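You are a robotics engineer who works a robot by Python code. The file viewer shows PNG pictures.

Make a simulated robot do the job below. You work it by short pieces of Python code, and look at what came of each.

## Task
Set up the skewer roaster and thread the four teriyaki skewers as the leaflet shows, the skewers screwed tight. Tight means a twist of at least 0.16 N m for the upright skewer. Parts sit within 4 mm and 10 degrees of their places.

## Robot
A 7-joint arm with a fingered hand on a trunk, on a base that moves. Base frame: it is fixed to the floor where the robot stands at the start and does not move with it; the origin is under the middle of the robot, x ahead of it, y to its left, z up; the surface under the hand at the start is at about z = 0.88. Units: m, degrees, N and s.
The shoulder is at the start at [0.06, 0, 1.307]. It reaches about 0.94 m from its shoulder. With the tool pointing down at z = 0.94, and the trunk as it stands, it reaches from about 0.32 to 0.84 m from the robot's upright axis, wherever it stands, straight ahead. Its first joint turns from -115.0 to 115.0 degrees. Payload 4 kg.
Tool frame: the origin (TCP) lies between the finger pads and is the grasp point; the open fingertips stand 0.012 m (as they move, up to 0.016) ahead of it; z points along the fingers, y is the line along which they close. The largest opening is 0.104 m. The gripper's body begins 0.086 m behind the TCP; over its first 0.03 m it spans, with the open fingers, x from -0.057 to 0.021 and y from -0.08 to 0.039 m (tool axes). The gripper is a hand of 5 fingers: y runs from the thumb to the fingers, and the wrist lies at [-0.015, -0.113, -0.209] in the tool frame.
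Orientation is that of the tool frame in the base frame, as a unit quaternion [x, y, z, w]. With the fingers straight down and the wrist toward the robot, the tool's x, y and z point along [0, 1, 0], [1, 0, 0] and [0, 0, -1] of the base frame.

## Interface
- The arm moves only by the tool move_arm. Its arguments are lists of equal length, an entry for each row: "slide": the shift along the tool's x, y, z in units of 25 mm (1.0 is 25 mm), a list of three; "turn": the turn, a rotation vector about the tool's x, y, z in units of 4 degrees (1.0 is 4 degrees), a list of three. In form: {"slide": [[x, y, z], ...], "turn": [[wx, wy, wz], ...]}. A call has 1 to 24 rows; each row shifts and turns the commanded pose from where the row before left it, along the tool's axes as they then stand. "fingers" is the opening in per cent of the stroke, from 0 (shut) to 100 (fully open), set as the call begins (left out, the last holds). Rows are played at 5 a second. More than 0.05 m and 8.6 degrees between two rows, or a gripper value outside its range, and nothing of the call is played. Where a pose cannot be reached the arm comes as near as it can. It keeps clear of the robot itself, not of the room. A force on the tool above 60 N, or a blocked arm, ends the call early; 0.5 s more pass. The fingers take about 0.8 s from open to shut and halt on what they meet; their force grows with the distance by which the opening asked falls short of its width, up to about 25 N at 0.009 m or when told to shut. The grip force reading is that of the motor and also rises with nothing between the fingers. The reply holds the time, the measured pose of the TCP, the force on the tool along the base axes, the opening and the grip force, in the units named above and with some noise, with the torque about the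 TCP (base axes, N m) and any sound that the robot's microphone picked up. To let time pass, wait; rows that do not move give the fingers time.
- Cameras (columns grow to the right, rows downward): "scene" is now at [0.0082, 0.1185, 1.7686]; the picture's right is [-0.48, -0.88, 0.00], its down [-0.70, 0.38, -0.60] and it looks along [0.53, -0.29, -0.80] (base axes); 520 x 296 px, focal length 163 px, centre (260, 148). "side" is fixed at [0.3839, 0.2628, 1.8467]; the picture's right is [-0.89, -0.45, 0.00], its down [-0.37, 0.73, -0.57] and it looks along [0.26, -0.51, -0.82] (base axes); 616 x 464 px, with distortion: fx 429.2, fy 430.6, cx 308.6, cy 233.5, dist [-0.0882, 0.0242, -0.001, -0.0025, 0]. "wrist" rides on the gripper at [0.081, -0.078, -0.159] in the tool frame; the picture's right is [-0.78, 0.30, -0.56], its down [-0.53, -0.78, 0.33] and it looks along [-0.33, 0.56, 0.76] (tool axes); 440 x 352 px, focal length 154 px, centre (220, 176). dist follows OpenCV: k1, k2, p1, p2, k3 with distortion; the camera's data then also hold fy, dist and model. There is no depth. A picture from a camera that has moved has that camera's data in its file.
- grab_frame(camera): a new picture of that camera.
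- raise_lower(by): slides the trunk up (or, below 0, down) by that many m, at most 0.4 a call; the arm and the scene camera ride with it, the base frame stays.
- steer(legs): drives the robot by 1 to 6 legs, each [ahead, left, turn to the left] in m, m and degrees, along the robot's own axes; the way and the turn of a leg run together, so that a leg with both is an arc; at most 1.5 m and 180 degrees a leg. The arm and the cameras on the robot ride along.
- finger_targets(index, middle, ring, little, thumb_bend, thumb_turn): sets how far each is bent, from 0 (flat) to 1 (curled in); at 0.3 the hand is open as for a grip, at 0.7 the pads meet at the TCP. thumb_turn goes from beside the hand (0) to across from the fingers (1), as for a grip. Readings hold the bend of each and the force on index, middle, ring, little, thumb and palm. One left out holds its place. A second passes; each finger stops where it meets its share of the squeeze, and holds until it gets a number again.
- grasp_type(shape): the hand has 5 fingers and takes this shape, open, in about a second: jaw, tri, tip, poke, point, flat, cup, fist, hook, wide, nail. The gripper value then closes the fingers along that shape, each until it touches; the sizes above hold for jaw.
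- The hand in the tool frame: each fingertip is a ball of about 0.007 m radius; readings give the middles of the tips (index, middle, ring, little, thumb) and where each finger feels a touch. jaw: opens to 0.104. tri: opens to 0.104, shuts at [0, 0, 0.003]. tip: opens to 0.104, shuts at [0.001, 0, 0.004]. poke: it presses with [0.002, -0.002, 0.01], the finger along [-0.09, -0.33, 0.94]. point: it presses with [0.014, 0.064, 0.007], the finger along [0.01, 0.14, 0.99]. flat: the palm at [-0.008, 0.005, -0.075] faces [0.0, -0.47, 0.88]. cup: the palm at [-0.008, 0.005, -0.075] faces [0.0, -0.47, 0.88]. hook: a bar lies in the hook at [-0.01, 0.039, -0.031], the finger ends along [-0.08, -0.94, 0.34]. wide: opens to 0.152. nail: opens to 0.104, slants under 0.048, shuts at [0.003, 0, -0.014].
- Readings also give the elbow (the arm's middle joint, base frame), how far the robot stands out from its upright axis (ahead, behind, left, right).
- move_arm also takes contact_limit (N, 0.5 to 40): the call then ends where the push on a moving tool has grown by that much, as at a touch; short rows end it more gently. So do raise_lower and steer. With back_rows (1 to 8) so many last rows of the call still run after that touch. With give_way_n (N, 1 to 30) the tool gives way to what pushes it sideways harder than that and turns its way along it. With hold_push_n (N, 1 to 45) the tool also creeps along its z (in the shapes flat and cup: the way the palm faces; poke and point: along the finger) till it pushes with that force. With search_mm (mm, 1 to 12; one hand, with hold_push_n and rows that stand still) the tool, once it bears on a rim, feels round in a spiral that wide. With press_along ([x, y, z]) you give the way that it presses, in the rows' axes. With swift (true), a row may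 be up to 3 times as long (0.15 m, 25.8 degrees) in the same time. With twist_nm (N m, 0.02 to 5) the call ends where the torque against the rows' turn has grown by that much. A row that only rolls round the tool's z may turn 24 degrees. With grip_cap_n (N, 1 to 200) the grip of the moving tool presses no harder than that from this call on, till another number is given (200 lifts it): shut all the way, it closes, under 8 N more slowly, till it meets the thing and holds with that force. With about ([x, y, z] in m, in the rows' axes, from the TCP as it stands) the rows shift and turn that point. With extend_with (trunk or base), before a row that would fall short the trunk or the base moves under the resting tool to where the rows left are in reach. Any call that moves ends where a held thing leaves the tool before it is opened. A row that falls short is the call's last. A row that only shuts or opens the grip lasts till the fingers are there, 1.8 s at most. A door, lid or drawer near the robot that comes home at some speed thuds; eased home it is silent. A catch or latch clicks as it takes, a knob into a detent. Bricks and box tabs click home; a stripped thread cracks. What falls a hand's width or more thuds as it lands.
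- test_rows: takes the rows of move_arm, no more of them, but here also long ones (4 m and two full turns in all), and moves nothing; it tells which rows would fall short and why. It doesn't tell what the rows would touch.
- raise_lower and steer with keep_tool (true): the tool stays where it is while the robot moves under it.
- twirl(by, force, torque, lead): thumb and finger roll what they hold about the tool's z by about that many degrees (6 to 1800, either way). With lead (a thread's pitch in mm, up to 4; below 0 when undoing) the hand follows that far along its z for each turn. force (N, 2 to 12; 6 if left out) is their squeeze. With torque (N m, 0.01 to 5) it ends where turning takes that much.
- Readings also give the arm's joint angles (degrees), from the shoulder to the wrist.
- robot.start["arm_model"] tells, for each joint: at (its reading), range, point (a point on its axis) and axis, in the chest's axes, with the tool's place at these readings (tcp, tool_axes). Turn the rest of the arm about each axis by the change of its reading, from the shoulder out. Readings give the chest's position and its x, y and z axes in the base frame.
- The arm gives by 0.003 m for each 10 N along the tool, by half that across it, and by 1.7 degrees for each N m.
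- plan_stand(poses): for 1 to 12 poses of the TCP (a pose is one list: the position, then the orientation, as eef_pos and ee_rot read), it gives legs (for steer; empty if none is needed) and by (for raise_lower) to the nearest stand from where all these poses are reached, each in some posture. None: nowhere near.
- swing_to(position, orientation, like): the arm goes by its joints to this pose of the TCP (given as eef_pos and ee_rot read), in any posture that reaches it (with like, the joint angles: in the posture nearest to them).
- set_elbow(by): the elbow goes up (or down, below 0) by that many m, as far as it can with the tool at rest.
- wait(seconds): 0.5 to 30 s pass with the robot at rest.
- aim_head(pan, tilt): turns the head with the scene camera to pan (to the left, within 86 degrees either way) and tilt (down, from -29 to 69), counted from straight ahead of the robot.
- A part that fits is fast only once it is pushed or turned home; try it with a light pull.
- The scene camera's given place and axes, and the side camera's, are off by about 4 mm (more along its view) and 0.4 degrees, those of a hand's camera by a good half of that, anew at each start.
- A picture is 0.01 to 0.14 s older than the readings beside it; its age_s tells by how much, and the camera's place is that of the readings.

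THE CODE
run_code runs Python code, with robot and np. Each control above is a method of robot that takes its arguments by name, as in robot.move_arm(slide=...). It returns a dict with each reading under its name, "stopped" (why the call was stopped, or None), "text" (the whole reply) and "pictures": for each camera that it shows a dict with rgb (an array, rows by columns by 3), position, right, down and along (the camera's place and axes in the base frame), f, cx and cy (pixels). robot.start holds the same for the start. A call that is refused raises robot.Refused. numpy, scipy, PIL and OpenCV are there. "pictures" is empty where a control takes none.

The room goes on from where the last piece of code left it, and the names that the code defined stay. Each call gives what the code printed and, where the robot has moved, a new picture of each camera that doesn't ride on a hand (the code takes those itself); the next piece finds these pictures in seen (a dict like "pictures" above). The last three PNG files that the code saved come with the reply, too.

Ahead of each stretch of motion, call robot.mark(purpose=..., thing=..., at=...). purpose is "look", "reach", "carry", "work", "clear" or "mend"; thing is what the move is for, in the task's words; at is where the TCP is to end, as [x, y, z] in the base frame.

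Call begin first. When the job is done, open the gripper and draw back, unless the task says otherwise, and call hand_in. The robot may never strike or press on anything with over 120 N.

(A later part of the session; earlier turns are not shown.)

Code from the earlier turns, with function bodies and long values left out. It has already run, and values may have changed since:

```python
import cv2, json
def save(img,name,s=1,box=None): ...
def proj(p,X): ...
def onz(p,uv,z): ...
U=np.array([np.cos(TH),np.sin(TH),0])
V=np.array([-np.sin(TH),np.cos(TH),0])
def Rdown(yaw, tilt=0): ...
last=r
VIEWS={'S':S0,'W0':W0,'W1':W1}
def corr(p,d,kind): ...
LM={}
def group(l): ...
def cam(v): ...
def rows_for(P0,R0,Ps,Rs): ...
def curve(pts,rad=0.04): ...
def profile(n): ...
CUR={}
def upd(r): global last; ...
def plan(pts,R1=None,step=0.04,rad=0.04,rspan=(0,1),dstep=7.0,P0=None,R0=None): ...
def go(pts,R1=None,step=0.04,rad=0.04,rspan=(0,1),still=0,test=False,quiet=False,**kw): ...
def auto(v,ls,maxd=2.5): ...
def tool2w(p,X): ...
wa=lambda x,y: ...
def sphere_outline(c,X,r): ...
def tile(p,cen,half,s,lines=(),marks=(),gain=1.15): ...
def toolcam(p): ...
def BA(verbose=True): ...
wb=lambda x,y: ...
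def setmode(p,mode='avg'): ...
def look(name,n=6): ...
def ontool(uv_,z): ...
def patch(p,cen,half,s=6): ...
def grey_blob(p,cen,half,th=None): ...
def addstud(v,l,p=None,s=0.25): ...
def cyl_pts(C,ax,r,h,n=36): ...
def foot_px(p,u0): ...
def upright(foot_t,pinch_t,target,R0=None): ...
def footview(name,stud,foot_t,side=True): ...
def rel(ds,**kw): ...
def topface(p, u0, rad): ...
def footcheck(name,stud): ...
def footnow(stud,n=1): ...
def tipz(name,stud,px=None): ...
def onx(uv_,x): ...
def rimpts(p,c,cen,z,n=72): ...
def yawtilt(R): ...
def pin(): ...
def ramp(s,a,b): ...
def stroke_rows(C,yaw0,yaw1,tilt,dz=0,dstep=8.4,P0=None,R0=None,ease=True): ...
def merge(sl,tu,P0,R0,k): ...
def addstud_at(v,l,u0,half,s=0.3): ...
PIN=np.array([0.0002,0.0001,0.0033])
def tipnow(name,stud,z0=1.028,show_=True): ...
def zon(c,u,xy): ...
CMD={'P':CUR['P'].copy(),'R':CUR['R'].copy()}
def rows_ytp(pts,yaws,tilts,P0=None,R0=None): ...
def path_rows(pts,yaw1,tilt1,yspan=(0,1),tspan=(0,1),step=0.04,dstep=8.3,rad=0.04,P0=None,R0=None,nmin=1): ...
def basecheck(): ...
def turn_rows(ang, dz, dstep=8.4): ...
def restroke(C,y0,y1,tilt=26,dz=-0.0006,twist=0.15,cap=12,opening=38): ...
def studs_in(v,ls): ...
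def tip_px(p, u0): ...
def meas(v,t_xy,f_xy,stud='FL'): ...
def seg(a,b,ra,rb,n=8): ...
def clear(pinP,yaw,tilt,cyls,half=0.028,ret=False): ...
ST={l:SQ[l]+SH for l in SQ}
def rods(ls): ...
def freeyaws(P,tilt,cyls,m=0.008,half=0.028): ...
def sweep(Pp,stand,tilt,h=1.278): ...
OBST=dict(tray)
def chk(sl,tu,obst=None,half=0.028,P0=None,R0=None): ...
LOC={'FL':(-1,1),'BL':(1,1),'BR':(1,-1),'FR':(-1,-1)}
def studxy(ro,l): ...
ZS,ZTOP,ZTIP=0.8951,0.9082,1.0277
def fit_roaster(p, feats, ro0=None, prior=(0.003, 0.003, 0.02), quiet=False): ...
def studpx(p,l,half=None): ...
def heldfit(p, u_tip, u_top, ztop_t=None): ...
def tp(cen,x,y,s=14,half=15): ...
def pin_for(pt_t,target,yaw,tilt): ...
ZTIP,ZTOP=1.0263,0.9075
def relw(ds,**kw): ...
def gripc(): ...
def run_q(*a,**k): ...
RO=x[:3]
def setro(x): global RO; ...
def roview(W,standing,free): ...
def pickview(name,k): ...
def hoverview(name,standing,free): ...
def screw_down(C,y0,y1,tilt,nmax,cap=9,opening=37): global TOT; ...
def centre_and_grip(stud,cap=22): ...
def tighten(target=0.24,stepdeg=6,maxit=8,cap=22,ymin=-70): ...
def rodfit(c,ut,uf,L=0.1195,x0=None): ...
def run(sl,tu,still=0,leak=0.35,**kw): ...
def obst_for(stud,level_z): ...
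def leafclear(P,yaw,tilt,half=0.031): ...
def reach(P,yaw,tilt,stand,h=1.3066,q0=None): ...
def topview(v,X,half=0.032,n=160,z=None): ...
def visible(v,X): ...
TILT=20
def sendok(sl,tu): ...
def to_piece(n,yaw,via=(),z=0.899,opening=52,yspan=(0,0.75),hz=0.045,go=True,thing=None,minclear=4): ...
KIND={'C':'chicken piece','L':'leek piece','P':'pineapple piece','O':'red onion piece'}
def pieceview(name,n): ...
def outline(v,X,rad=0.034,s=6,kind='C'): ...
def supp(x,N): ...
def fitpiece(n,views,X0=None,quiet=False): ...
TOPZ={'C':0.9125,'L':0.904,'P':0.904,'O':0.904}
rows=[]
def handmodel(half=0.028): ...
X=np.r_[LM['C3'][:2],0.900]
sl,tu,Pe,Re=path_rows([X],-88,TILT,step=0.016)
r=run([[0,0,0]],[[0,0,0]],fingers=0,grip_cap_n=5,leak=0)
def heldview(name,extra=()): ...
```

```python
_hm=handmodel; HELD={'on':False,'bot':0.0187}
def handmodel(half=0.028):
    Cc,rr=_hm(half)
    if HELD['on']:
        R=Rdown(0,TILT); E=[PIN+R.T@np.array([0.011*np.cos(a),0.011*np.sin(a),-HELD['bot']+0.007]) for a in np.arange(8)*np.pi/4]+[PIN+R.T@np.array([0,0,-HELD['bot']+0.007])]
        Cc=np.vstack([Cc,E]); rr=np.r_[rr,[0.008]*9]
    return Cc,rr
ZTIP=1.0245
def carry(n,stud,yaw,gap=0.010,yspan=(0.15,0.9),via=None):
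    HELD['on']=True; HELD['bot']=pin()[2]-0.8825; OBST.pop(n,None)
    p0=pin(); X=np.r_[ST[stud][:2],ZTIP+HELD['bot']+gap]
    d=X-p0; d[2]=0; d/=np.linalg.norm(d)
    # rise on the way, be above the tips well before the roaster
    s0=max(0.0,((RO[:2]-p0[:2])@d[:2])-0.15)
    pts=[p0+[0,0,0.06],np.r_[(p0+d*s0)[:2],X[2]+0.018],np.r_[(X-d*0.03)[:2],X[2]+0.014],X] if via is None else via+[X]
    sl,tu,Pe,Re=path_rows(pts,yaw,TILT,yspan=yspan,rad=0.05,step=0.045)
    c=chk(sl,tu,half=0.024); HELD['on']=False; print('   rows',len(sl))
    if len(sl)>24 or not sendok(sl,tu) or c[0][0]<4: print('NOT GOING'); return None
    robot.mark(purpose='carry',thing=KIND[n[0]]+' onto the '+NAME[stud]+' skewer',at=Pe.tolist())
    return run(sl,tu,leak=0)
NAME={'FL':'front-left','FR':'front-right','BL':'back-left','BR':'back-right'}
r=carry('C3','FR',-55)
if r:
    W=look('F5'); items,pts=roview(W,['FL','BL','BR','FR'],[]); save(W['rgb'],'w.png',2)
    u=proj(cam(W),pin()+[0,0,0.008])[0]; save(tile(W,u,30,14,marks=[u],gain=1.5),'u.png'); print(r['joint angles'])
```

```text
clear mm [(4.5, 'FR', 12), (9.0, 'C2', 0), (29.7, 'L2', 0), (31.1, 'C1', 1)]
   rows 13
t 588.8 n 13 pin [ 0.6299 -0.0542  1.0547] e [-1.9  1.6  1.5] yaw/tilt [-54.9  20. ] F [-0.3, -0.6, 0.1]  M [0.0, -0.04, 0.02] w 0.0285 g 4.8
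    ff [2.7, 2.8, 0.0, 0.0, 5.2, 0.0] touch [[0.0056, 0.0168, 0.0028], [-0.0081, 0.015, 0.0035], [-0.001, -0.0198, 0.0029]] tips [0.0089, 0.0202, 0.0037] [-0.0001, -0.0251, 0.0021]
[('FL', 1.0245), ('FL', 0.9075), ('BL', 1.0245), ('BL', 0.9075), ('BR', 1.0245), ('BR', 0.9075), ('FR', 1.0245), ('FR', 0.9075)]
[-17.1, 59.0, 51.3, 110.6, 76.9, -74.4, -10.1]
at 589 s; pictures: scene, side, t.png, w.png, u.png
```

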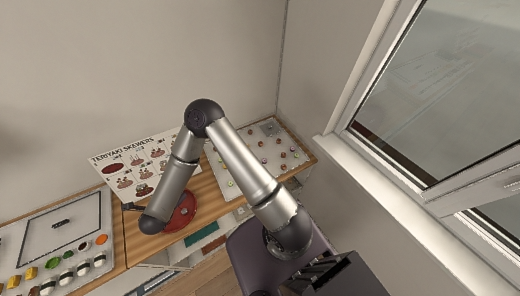

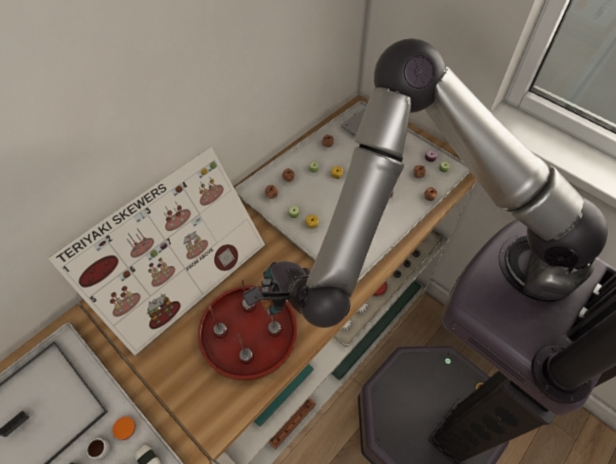

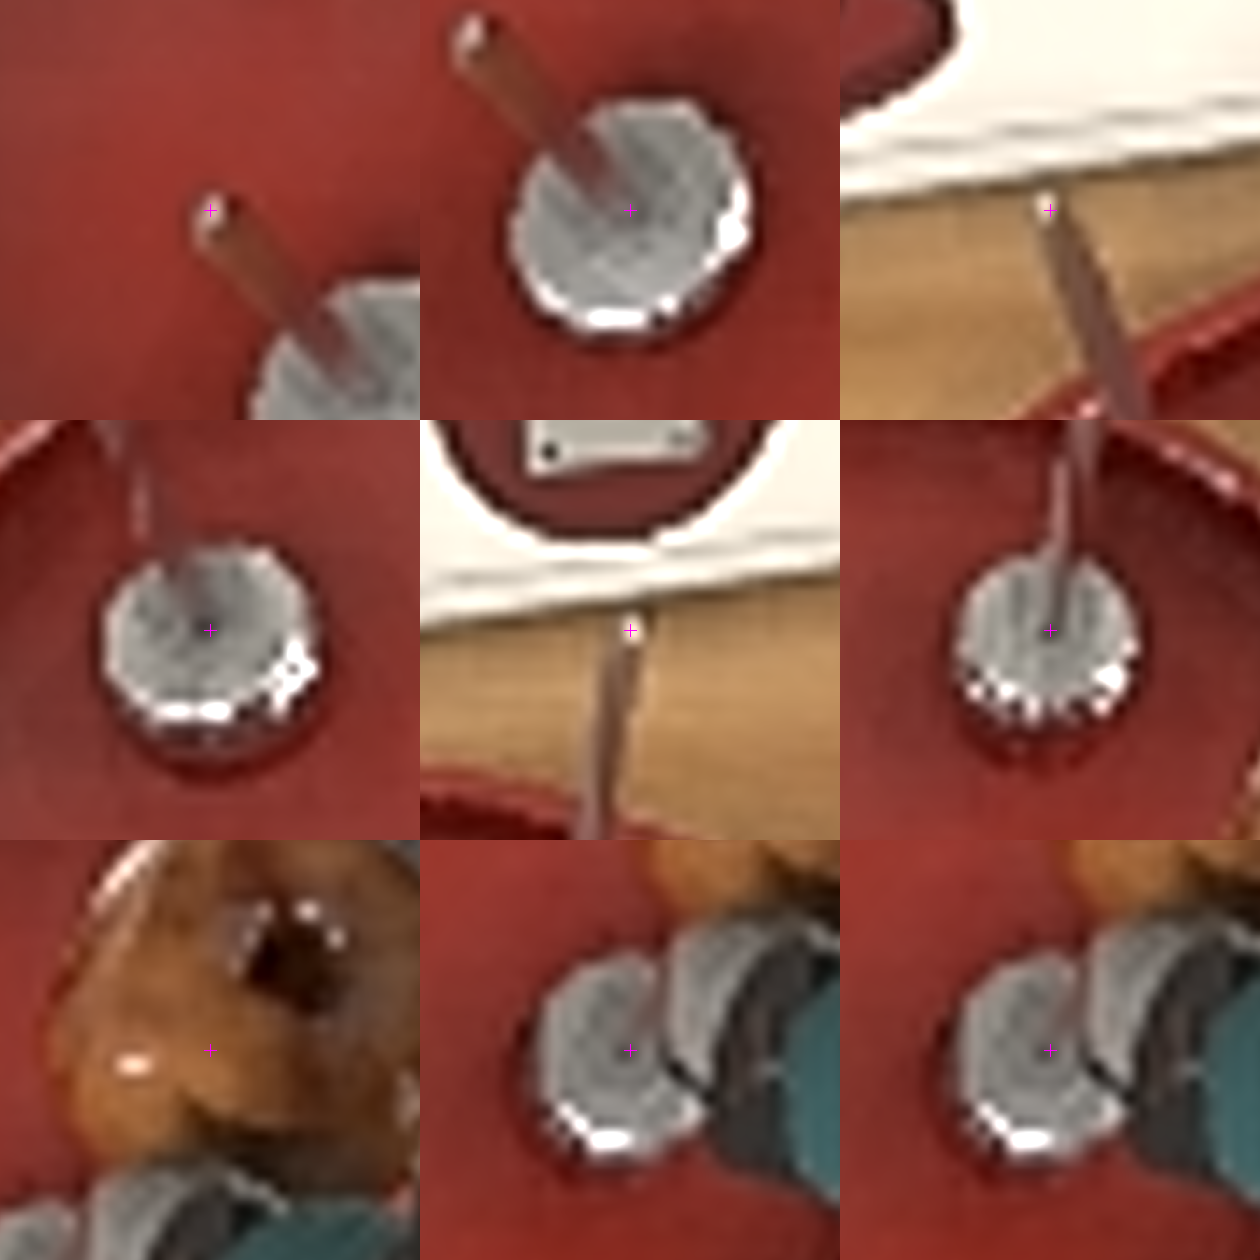

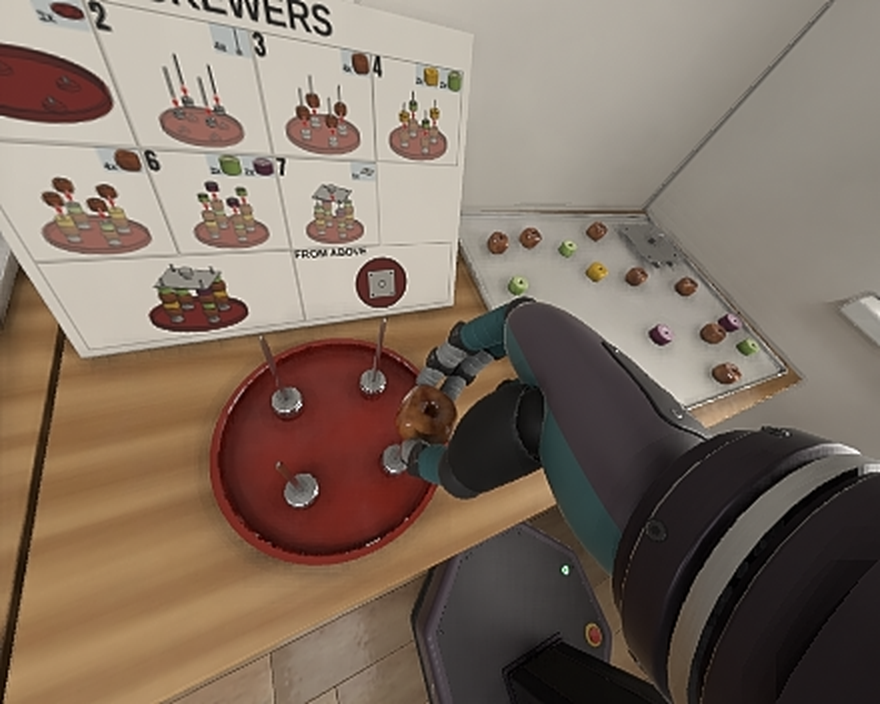

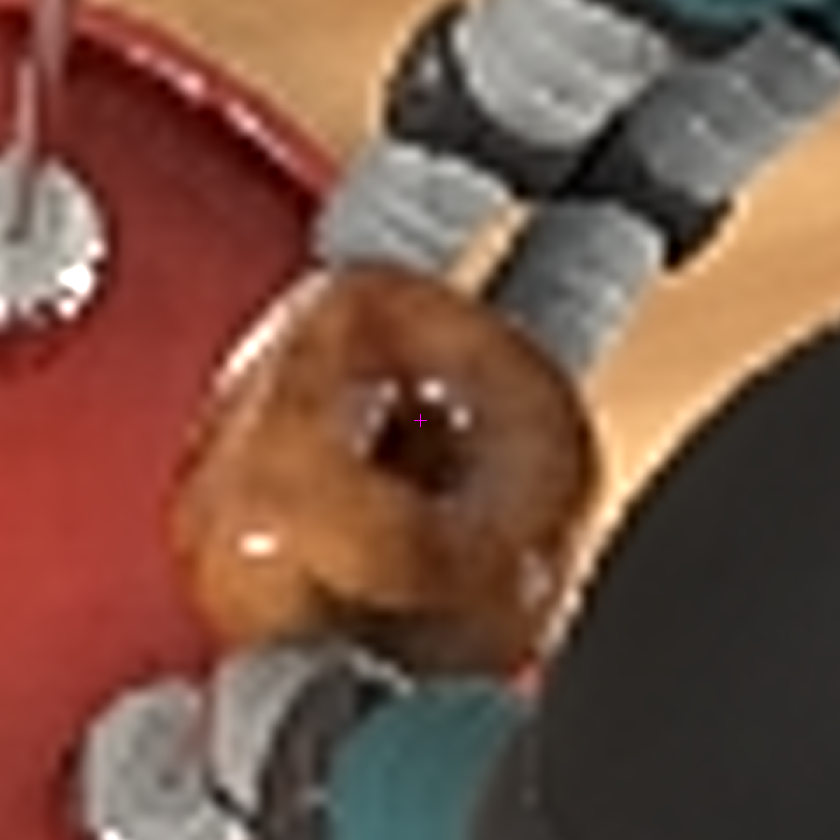

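```python
feats=[('FL',ZTOP,tp(pts[1],210,215),0.3),('BL',ZTOP,tp(pts[3],208,215),0.3),('BR',ZTOP,tp(pts[5],208,214),0.3),
       ('FL',ZTIP,tp(pts[0],214,212),0.5),('BL',ZTIP,tp(pts[2],210,204),0.5),('BR',ZTIP,tp(pts[4],211,207),0.5)]
x=fit_roaster(W,feats); setro(x); print({l:ST[l].round(4) for l in LOC})
c=cam(W); uh=u+(np.array([417,440])-420)/14
Hh=onz(c,[uh],pin()[2]+0.008)[0]; h=np.cross(CUR['R'][:,1],[0,0,-1.]); yv=CUR['R'][:,1]
print('hole off h,y',((Hh-pin())@h*1000).round(1),((Hh-pin())@yv*1000).round(1))
ft=np.array(last['fingertips']); print('finger mid y',((ft[0,1]+ft[1,1])/2-0.0015+ft[4,1])/2)
HO=np.array([(Hh-pin())@h,(Hh-pin())@yv])
def holepos():
    h=np.cross(CUR['R'][:,1],[0,0,-1.]); return pin()+h*HO[0]+CUR['R'][:,1]*HO[1]
def herr(stud):
    e=np.r_[ST[stud][:2],0]-holepos(); e[2]=0; return e
e=herr('FR'); print('err mm',(e*1000).round(1),'gap',pin()[2]-HELD['bot']-ZTIP)
gap=pin()[2]-HELD['bot']-ZTIP
r=relw([e+[0,0,-(gap-0.004)]],leak=0,contact_limit=2.5); e=herr('FR'); print('err mm',(e*1000).round(1),'gap',pin()[2]-HELD['bot']-ZTIP)
if np.linalg.norm(e)<0.0012 and not r['stopped']:
    r=relw([e+[0,0,-0.004],[0,0,-0.008],[0,0,-0.01],[0,0,-0.01]],leak=0,contact_limit=2.5); print('err mm',(herr('FR')*1000).round(1),'gap',pin()[2]-HELD['bot']-ZTIP)
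W,u=heldview('F6')
```

```text
roaster [ 0.6874 -0.0253 -0.2852  0.0002] deg -16.34 res [ 0.2 -0.4  0.2 -0.6  0.3 -0.7 -0.4  0.4 -0.2  1.3 -0.2  0.6 -0.1  0.1  0.1  0.3]
{'FL': array([0.6569, 0.0305, 0.8951]), 'BL': array([0.7432, 0.0052, 0.8951]), 'BR': array([ 0.7179, -0.0812,  0.8951]), 'FR': array([ 0.6316, -0.0559,  0.8951])}
hole off h,y -0.3 -1.8
finger mid y -0.003300000000000001
err mm [ 2.9 -2.9  0. ] gap 0.011504184519241178
t 590.1 n 1 pin [ 0.6325 -0.0581  1.0463] e [-2.2  0.6  0.6] yaw/tilt [-54.8  19.8] F [-0.4, 0.1, -0.5]  M [0.01, 0.02, 0.0] w 0.0285 g 5.1
    ff [2.7, 2.8, 0.0, 0.0, 5.2, 0.0] touch [[0.0059, 0.0157, 0.0022], [-0.0082, 0.0156, 0.0044], [-0.0006, -0.0196, 0.0037]] tips [0.0089, 0.0202, 0.0037] [-0.0001, -0.0251, 0.0021]
err mm [0.3 1.  0. ] gap 0.0031009895246840724
t 591.9 n 4 pin [ 0.6319 -0.0577  1.0144] e [-3.1 -0.   0.7] yaw/tilt [-54.8  20. ] F [0.8, 1.3, -0.2]  M [-0.02, 0.0, -0.02] w 0.0303 g 4.9
    ff [2.5, 2.7, 0.1, 0.0, 5.4, 0.1] touch [[0.0059, 0.0156, 0.0036], [-0.0074, 0.0154, 0.0042], [-0.0009, -0.0192, 0.0014]] tips [0.0089, 0.0202, 0.0037] [0.0021, -0.0247, 0.0025]
err mm [0.9 0.6 0. ] gap -0.028795350522664798
at 592 s; pictures: scene, side, t.png
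```

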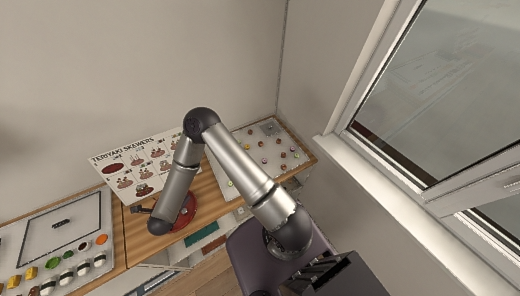

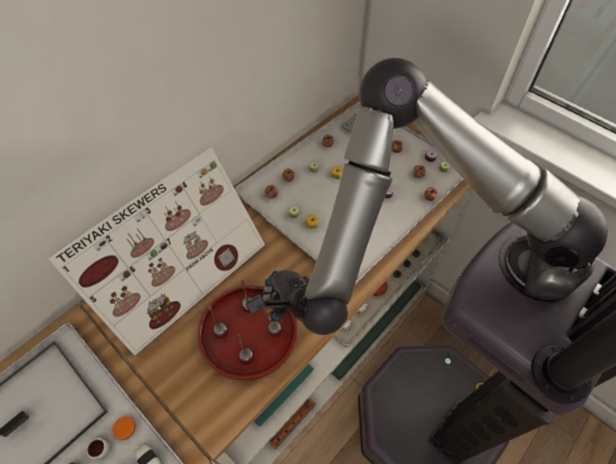

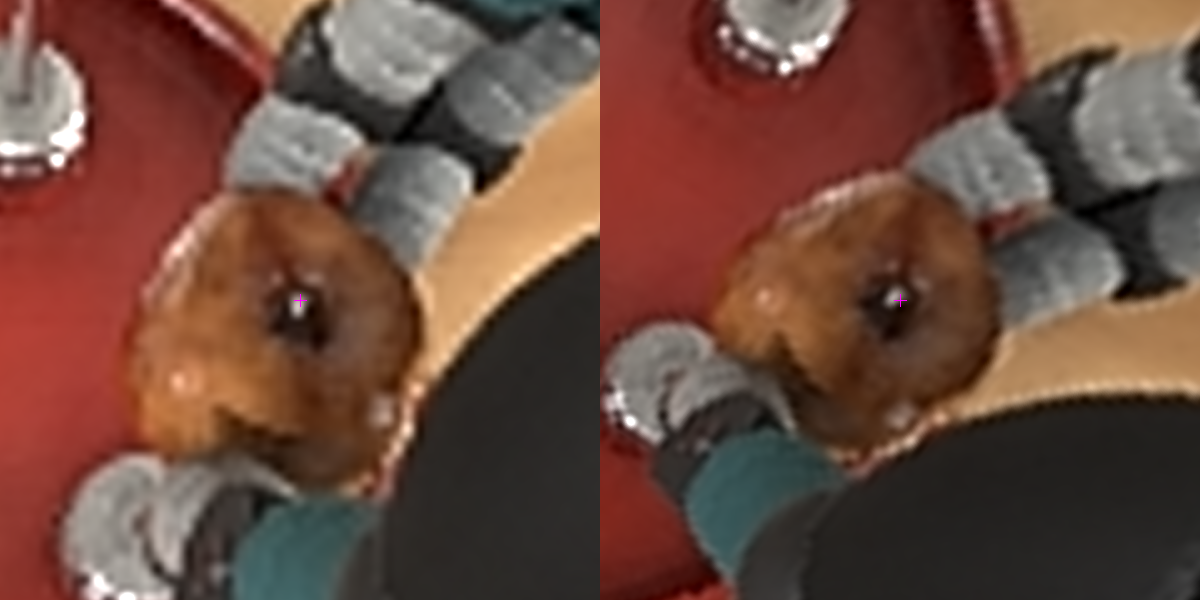

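```python
def slide_down(stud,zseat,short=0.002,lim=3):
    e=herr(stud); dz=pin()[2]-HELD['bot']-zseat-short; n=max(1,int(np.ceil(dz/0.015)))
    ds=[np.array([0,0,-dz/n]) for _ in range(n)]; ds[0]=ds[0]+e*0.7
    r=relw(ds,leak=0,contact_limit=lim); print('   err mm',(herr(stud)*1000).round(1)[:2],'above seat',round((pin()[2]-HELD['bot']-zseat)*1000,1)); return r
robot.mark(purpose='carry',thing='chicken piece onto the front-right skewer',at=[0.6316,-0.0559,0.93])
r=slide_down('FR',ZTOP,short=0.003)
W,u=heldview('F7'); save(W['rgb'],'w.png',2)
```

```text
t 595.8 n 6 pin [ 0.6343 -0.0585  0.9317] e [-1.3 -1.2  3.2] yaw/tilt [-54.9  19.9] F [-0.7, 0.9, 0.1]  M [0.0, 0.03, -0.02] w 0.0297 g 4.6
    ff [2.3, 2.6, 0.0, 0.0, 5.8, 0.0] touch [[0.0056, 0.0159, 0.0034], [-0.0089, 0.0153, 0.0046], [-0.0008, -0.0198, 0.0021]] tips [0.0089, 0.0202, 0.0037] [0.0021, -0.0247, 0.0025]
   err mm [-1.5  1.4] above seat 5.5
at 596 s; pictures: scene, side, t.png, w.png
```

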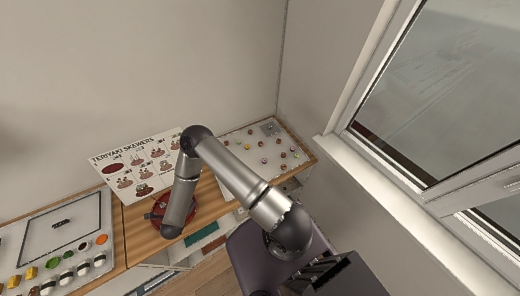

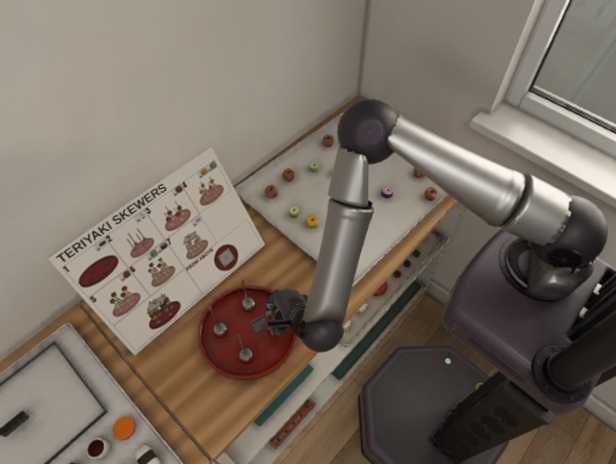

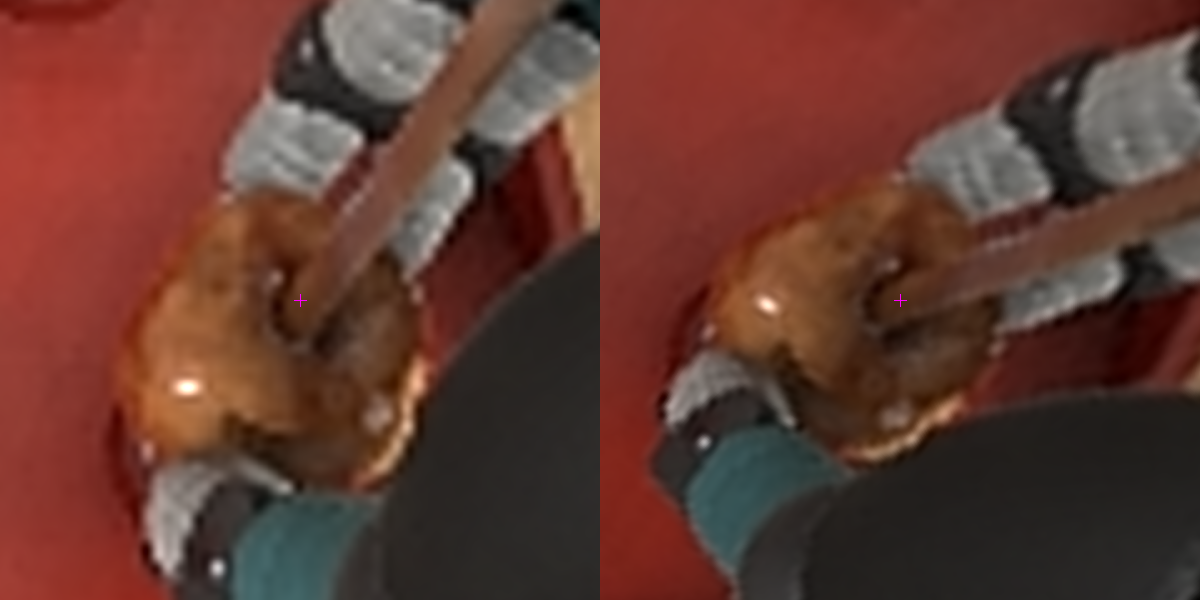

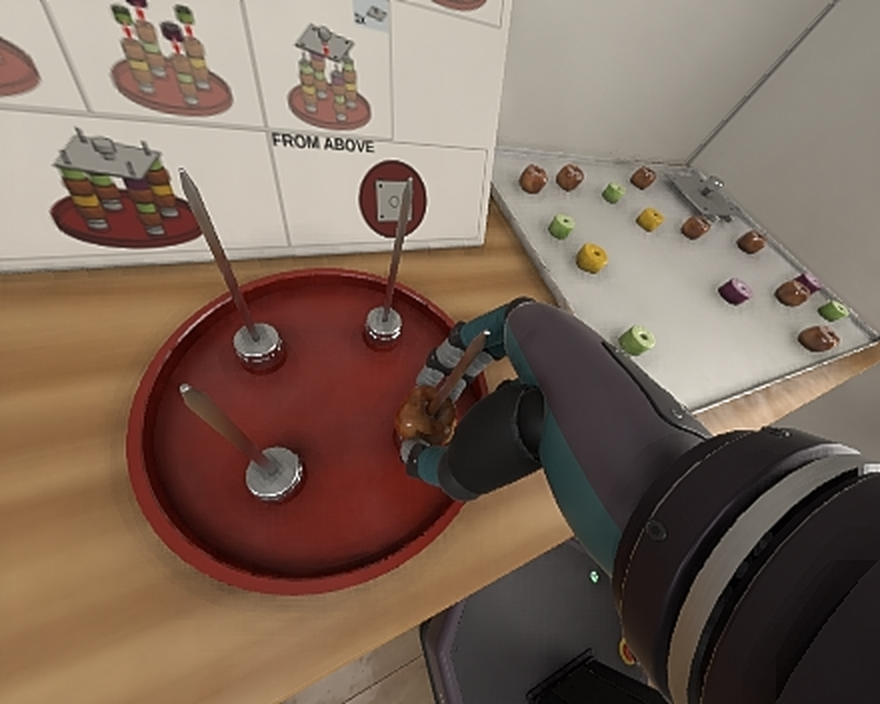

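```python
robot.mark(purpose='clear',thing='chicken piece on the front-right skewer',at=CUR['P'].tolist())
r=run([[0,0,0]],[[0,0,0]],fingers=50,leak=0)
W=look('F8'); c=cam(W); m=[proj(c,np.r_[ST['FR'][:2],z])[0] for z in (ZTOP+0.0265,)]
save(np.hstack([tile(VIEWS['F7'],m[0],30,12,marks=m,gain=1.5),tile(W,m[0],30,12,marks=m,gain=1.5)]),'t.png')
```

```text
t 597.3 n 1 pin [ 0.6361 -0.0589  0.9305] e [ 0.5 -1.6  2. ] yaw/tilt [-54.9  19.9] F [0.0, 0.5, 0.4] [-0.11, 0.24, -0.12] M [0.01, 0.01, -0.02] w 0.0523 g 0.1
at 597 s; pictures: scene, side, t.png
```

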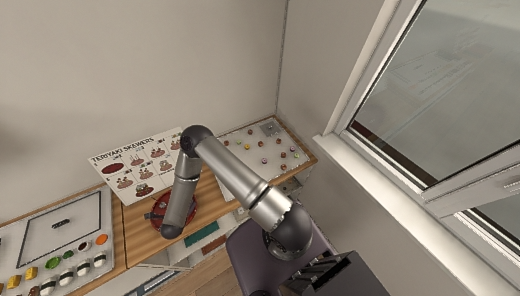

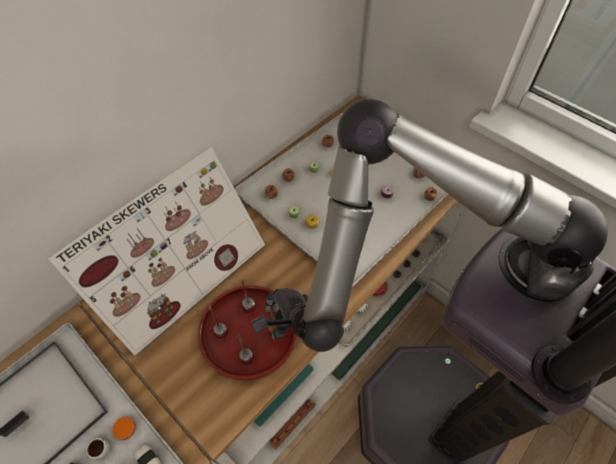

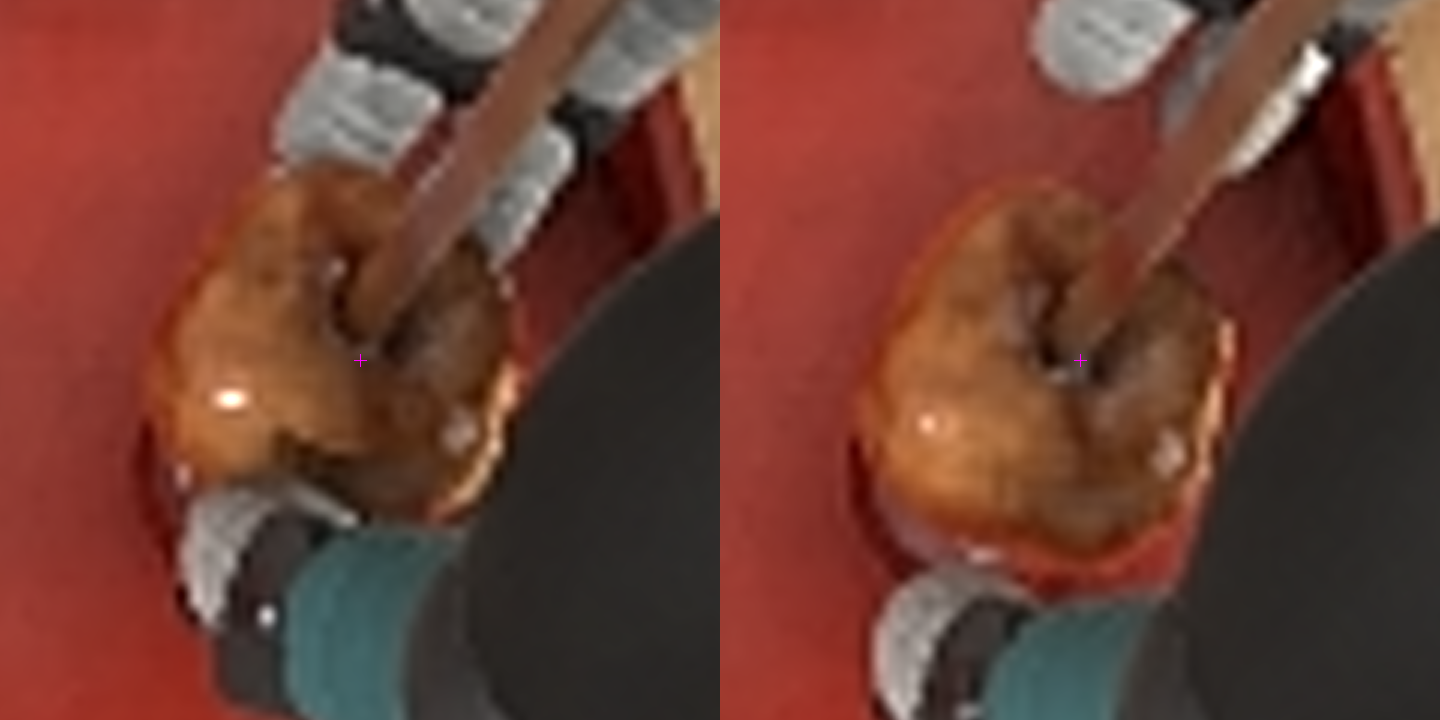

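```python
SEAT={l:ZTOP for l in LOC}; STACK={l:[] for l in LOC}; HGT={'C':0.030,'L':0.022,'P':0.022,'O':0.022}
def placed(n,stud):
    STACK[stud].append(n); SEAT[stud]+=HGT[n[0]]; OBST[stud+'f']=(ST[stud][0],ST[stud][1],SEAT[stud]+0.001,0.019)
def setro(x):
    global RO
    RO=np.array(x[:3])
    for l in LOC:
        ST[l]=np.r_[studxy(RO,l),ZS]; OBST[l]=(ST[l][0],ST[l][1],1.026,0.0025); OBST[l+'f']=(ST[l][0],ST[l][1],SEAT[l]+0.001,0.019 if STACK[l] else 0.015)
placed('C3','FR'); setro(RO)
def next_piece(n,yaw,frm,back=0.09,via=(),yspan=(0.25,0.9),hz=0.94,opening=54,go=True,tilt=None):
    p0=pin(); zt=-CUR['R'][:,2]; X=np.r_[LM[n][:2],hz]
    pts=[p0+zt*back]+list(via)+[X+[0,0,0.045]+(p0-X)*[1,1,0]*0.06,X]
    sl,tu,Pe,Re=path_rows(pts,yaw,tilt or TILT,yspan=yspan,tspan=yspan,rad=0.045,step=0.047)
    c=chk(sl,tu,half=0.035); print('   rows',len(sl))
    if len(sl)>24 or not sendok(sl,tu) or c[0][0]<4 or not go: print('NOT GOING'); return None
    robot.mark(purpose='reach',thing=KIND[n[0]],at=Pe.tolist())
    return run(sl,tu,fingers=opening,leak=0)
def measure(name,n,others=()):
    W=look(name); old=LM[n].copy(); vs=[name]+list(others)
    x=fitpiece(n,vs); c=cam(W); zt=TOPZ[n[0]]-(0.0035 if n[0]=='C' else 0.001)
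    u=proj(c,np.r_[old[:2],zt])[0]; m=[u]
    b=topview(W,np.r_[old[:2],zt],half=0.03,n=600); cv2.drawMarker(b,(300,300),(255,0,255),cv2.MARKER_CROSS,12,1)
    if x is not None:
        cv2.drawMarker(b,(int(300-(x[1]-old[1])*1e4),int(300-(x[0]-old[0])*1e4)),(0,255,255),cv2.MARKER_TILTED_CROSS,12,1); print('   shift mm',((x[:2]-old[:2])*1000).round(1))
    yv=CUR['R'][:,1]; cv2.line(b,(int(300-yv[1]*200),int(300-yv[0]*200)),(int(300-yv[1]*290),int(300-yv[0]*290)),(0,255,0),1)
    save(np.hstack([cv2.resize(W['rgb'],(750,600),interpolation=cv2.INTER_CUBIC),b]),'t.png'); return x
r=next_piece('C2',-7,'FR')
if r: x=measure('F9','C2',['F1b','F2']); print(r['joint angles'])
```

```text
clear mm [(4.5, 'FRf', 0), (9.1, 'FR', 0), (20.2, 'C2', 13), (41.9, 'BRf', 0)]
   rows 14
t 600.8 n 14 pin [ 0.8293 -0.501   0.9405] e [-2.5 -3.3  0.5] yaw/tilt [-7.  19.9] F [0.2, -0.2, 0.0]  M [0.01, 0.03, 0.01] w 0.0557 g 0.0
C2 xy [ 0.8336 -0.4985] top 0.9064 w [34.8 34.1] yaw -7 p,q [2.9 4.2] {'F9': 0.5, 'F1b': 0.9, 'F2': 1.1}
   shift mm [ 1.9 -0.8]
[27.4, 83.5, 32.3, 53.3, 11.2, 24.3, -42.9]
at 601 s; pictures: scene, side, t.png
```

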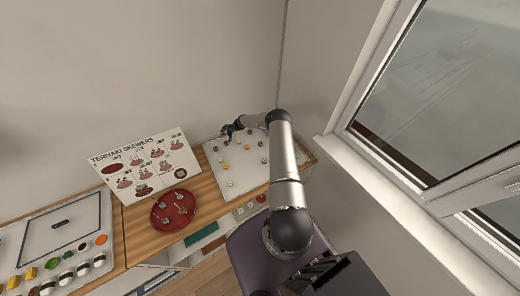

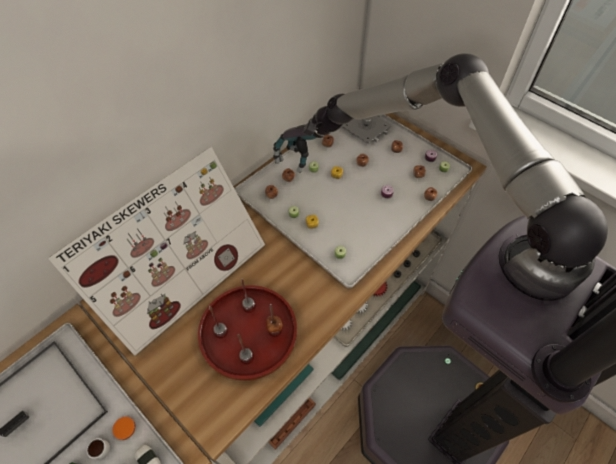

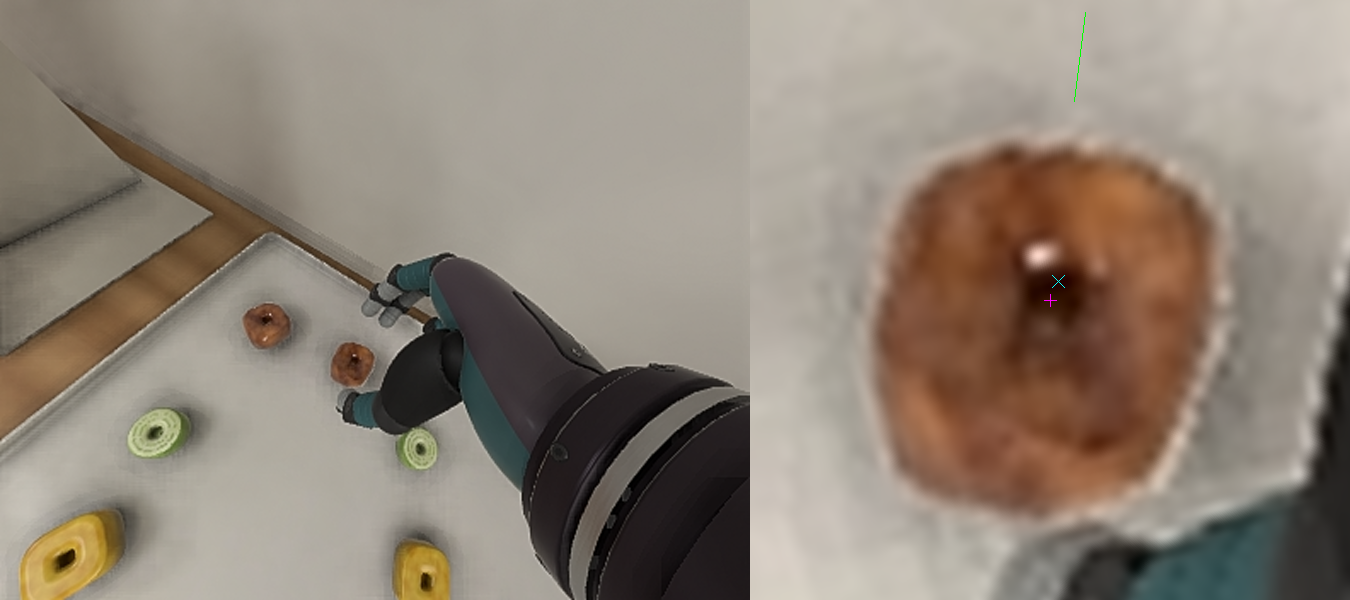

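```python
def take(n,xy=None,z=0.900,cap=5,yaw=None):
    if xy is not None: LM[n][:2]=xy
    y0=yawtilt(CMD['R'])[0]; yaw=y0 if yaw is None else yaw
    X=np.r_[LM[n][:2],z]+0.0018*Rdown(yaw,TILT)[:,1]; off=(CMD['P']+CMD['R']@PIN)-pin()
    X=X+off*[0.8,0.8,0.0]; p0=CMD['P']+CMD['R']@PIN
    k=max(4,int(np.ceil(abs(yaw-y0)/8))+2); s=np.cumsum(np.r_[np.ones(k-2),0.8,0.5]); s/=s[-1]; lat=np.clip(np.arange(1,k+1)/(k-2),0,1)
    if abs(yaw-y0)>8: s=s**2
    pts=[np.r_[p0[:2]+(X-p0)[:2]*a,p0[2]+(X-p0)[2]*b] for a,b in zip(lat,s)]
    sl,tu,Pe,Re=rows_ytp(pts,y0+(yaw-y0)*lat,[TILT]*k)
    c=chk(sl,tu,{k_:v for k_,v in OBST.items() if k_!=n},half=0.036)
    if c[0][0]<3 or not sendok(sl,tu): print('NOT GOING'); return None
    robot.mark(purpose='reach',thing=KIND[n[0]],at=Pe.tolist())
    r=run(sl,tu,leak=0); e=np.r_[LM[n][:2],z]+0.0018*CUR['R'][:,1]-pin(); h=np.cross(CUR['R'][:,1],[0,0,-1.])
    print('   off h,y,z',round(e@h*1000,1),round(e@CUR['R'][:,1]*1000,1),round(e[2]*1000,1))
    if r['stopped'] or np.linalg.norm(r['ft_force'])>2.5: return None
    if abs(e@h)>0.003 or abs(e@CUR['R'][:,1])>0.005 or e[2]<-0.003: r=relw([e],leak=0)
    r=run([[0,0,0]],[[0,0,0]],fingers=0,grip_cap_n=cap,leak=0); t=r.get('touch')
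    if not t or t[0] is None or t[1] is None or t[4] is None or r['width']<0.02: print('GRIP?'); return None
    return r
def hoverlook(name,stud):
    W=look(name); c=cam(W); ims=[]; global FPTS,UH
    FPTS={}
    for l in LOC:
        if l==stud: continue
        FPTS[l]=proj(c,np.r_[ST[l][:2],ZTIP])[0]; ims.append(tile(W,FPTS[l],15,14,marks=[FPTS[l]],gain=1.3))
    zt=HELD['top']-HELD['bot']; UH=proj(c,pin()+[0,0,zt]-0.0018*CUR['R'][:,1])[0]
    b=tile(W,UH,20,14,marks=[UH],gain=1.5); w=cv2.resize(W['rgb'],(700,560),interpolation=cv2.INTER_CUBIC)
    save(np.vstack([np.hstack(ims),np.hstack([b,w])]),'t.png'); print(list(FPTS)); return W
HTOP={'C':0.0267,'L':0.0205,'P':0.0205,'O':0.0205}
r=take('C2',(0.8327,-0.4983))
if r:
    HELD['top']=HTOP['C']; r=carry('C2','BL',62,gap=0.008)
    if r: W=hoverlook('F10','BL'); print(r['joint angles'])
```

```text
clear mm [(31.5, 'L3', 3), (51.0, 'backwall', 1), (51.4, 'C1', 2), (81.7, 'P2', 3)]
t 602.4 n 4 pin [ 0.8349 -0.4983  0.9004] e [-1.6 -2.4  0.4] yaw/tilt [-7.1 19.8] F [0.4, -0.4, 0.5]  M [0.0, 0.0, 0.02] w 0.0557 g 0.0
   off h,y,z -0.3 -0.4 -0.4
t 604.1 n 1 pin [ 0.8365 -0.4969  0.9017] e [ 0.  -1.   1.7] yaw/tilt [-7.  19.7] F [0.3, 0.6, 0.6] [-0.14, 0.05, 0.15] M [-0.04, -0.02, 0.0] w 0.0307 g 3.5
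    ff [1.6, 2.0, 0.0, 0.0, 3.1, 0.0] touch [[0.0066, 0.0151, 0.0032], [-0.0077, 0.0161, 0.0036], [-0.0014, -0.0188, 0.0015]] tips [0.0087, 0.0201, 0.0035] [-0.0002, -0.0253, 0.003]
   clear mm [(3.6, 'leaflet', 6), (5.5, 'BL', 14), (31.4, 'BR', 12), (33.4, 'L3', 0)]
   rows 15
NOT GOING
at 604 s; pictures: scene, side
```

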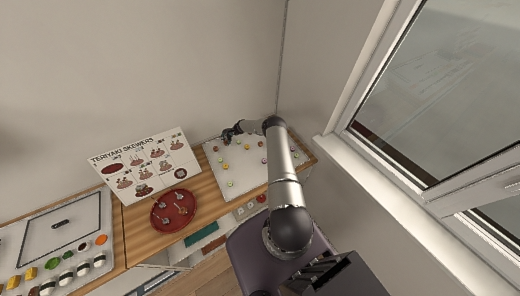

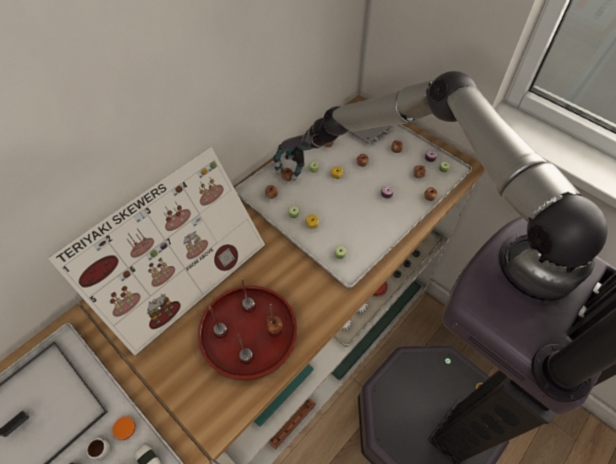

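```python
def P3(u,v,z): return np.r_[u*U[:2]+v*V[:2],z]
def carry(n,stud,yaw,gap=0.008,yspan=(0.15,0.9),mid=None,go=True):
    HELD['on']=True; HELD['bot']=pin()[2]-0.8825; HELD['top']=HTOP[n[0]]; OBST.pop(n,None)
    p0=pin(); X=np.r_[ST[stud][:2],ZTIP+HELD['bot']+gap]+0.0018*Rdown(yaw,TILT)[:,1]
    M=P3(min(0.76,0.5*(p0@U+X@U)),-0.0,X[2]+0.02) if mid is None else mid
    d=X-M; d[2]=0; d/=np.linalg.norm(d)
    pts=[p0+[0,0,0.065],M,np.r_[(X-d*0.025)[:2],X[2]+0.015],X]
    sl,tu,Pe,Re=path_rows(pts,yaw,TILT,yspan=yspan,rad=0.08,step=0.047)
    c=chk(sl,tu,half=0.024); HELD['on']=False; print('   rows',len(sl))
    if len(sl)>24 or not sendok(sl,tu) or c[0][0]<4 or any(k in('leaflet','sill','wall','backwall') and d_<25 for d_,k,_ in c) or any(k in LOC and k!=stud and d_<12 for d_,k,_ in c) or not go: print('NOT GOING'); return None
    robot.mark(purpose='carry',thing=KIND[n[0]]+' onto the '+NAME[stud]+' skewer',at=Pe.tolist())
    return run(sl,tu,leak=0)
r=carry('C2','BL',62)
if r: W=hoverlook('F10','BL'); print(r['joint angles'])
```

```text
clear mm [(5.5, 'BL', 14), (21.9, 'BR', 12), (33.4, 'L3', 0), (33.8, 'C1', 1)]
   rows 15
t 608.2 n 15 pin [0.7437 0.0078 1.0545] e [-0.4  1.   2.8] yaw/tilt [62.1 19.9] F [0.1, 0.7, 0.6]  M [-0.01, 0.0, 0.0] w 0.0276 g 5.2
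    ff [2.4, 2.5, 0.0, 0.0, 4.6, 0.0] touch [[0.007, 0.0144, 0.0037], [-0.0085, 0.0163, 0.0042], [-0.0009, -0.0188, 0.0033]] tips [0.0085, 0.0201, 0.0056] [-0.0001, -0.0237, 0.0038]
['FL', 'BR', 'FR']
[-8.9, 71.7, 43.7, 64.2, -0.1, 42.8, -50.5]
at 608 s; pictures: scene, side, t.png
```

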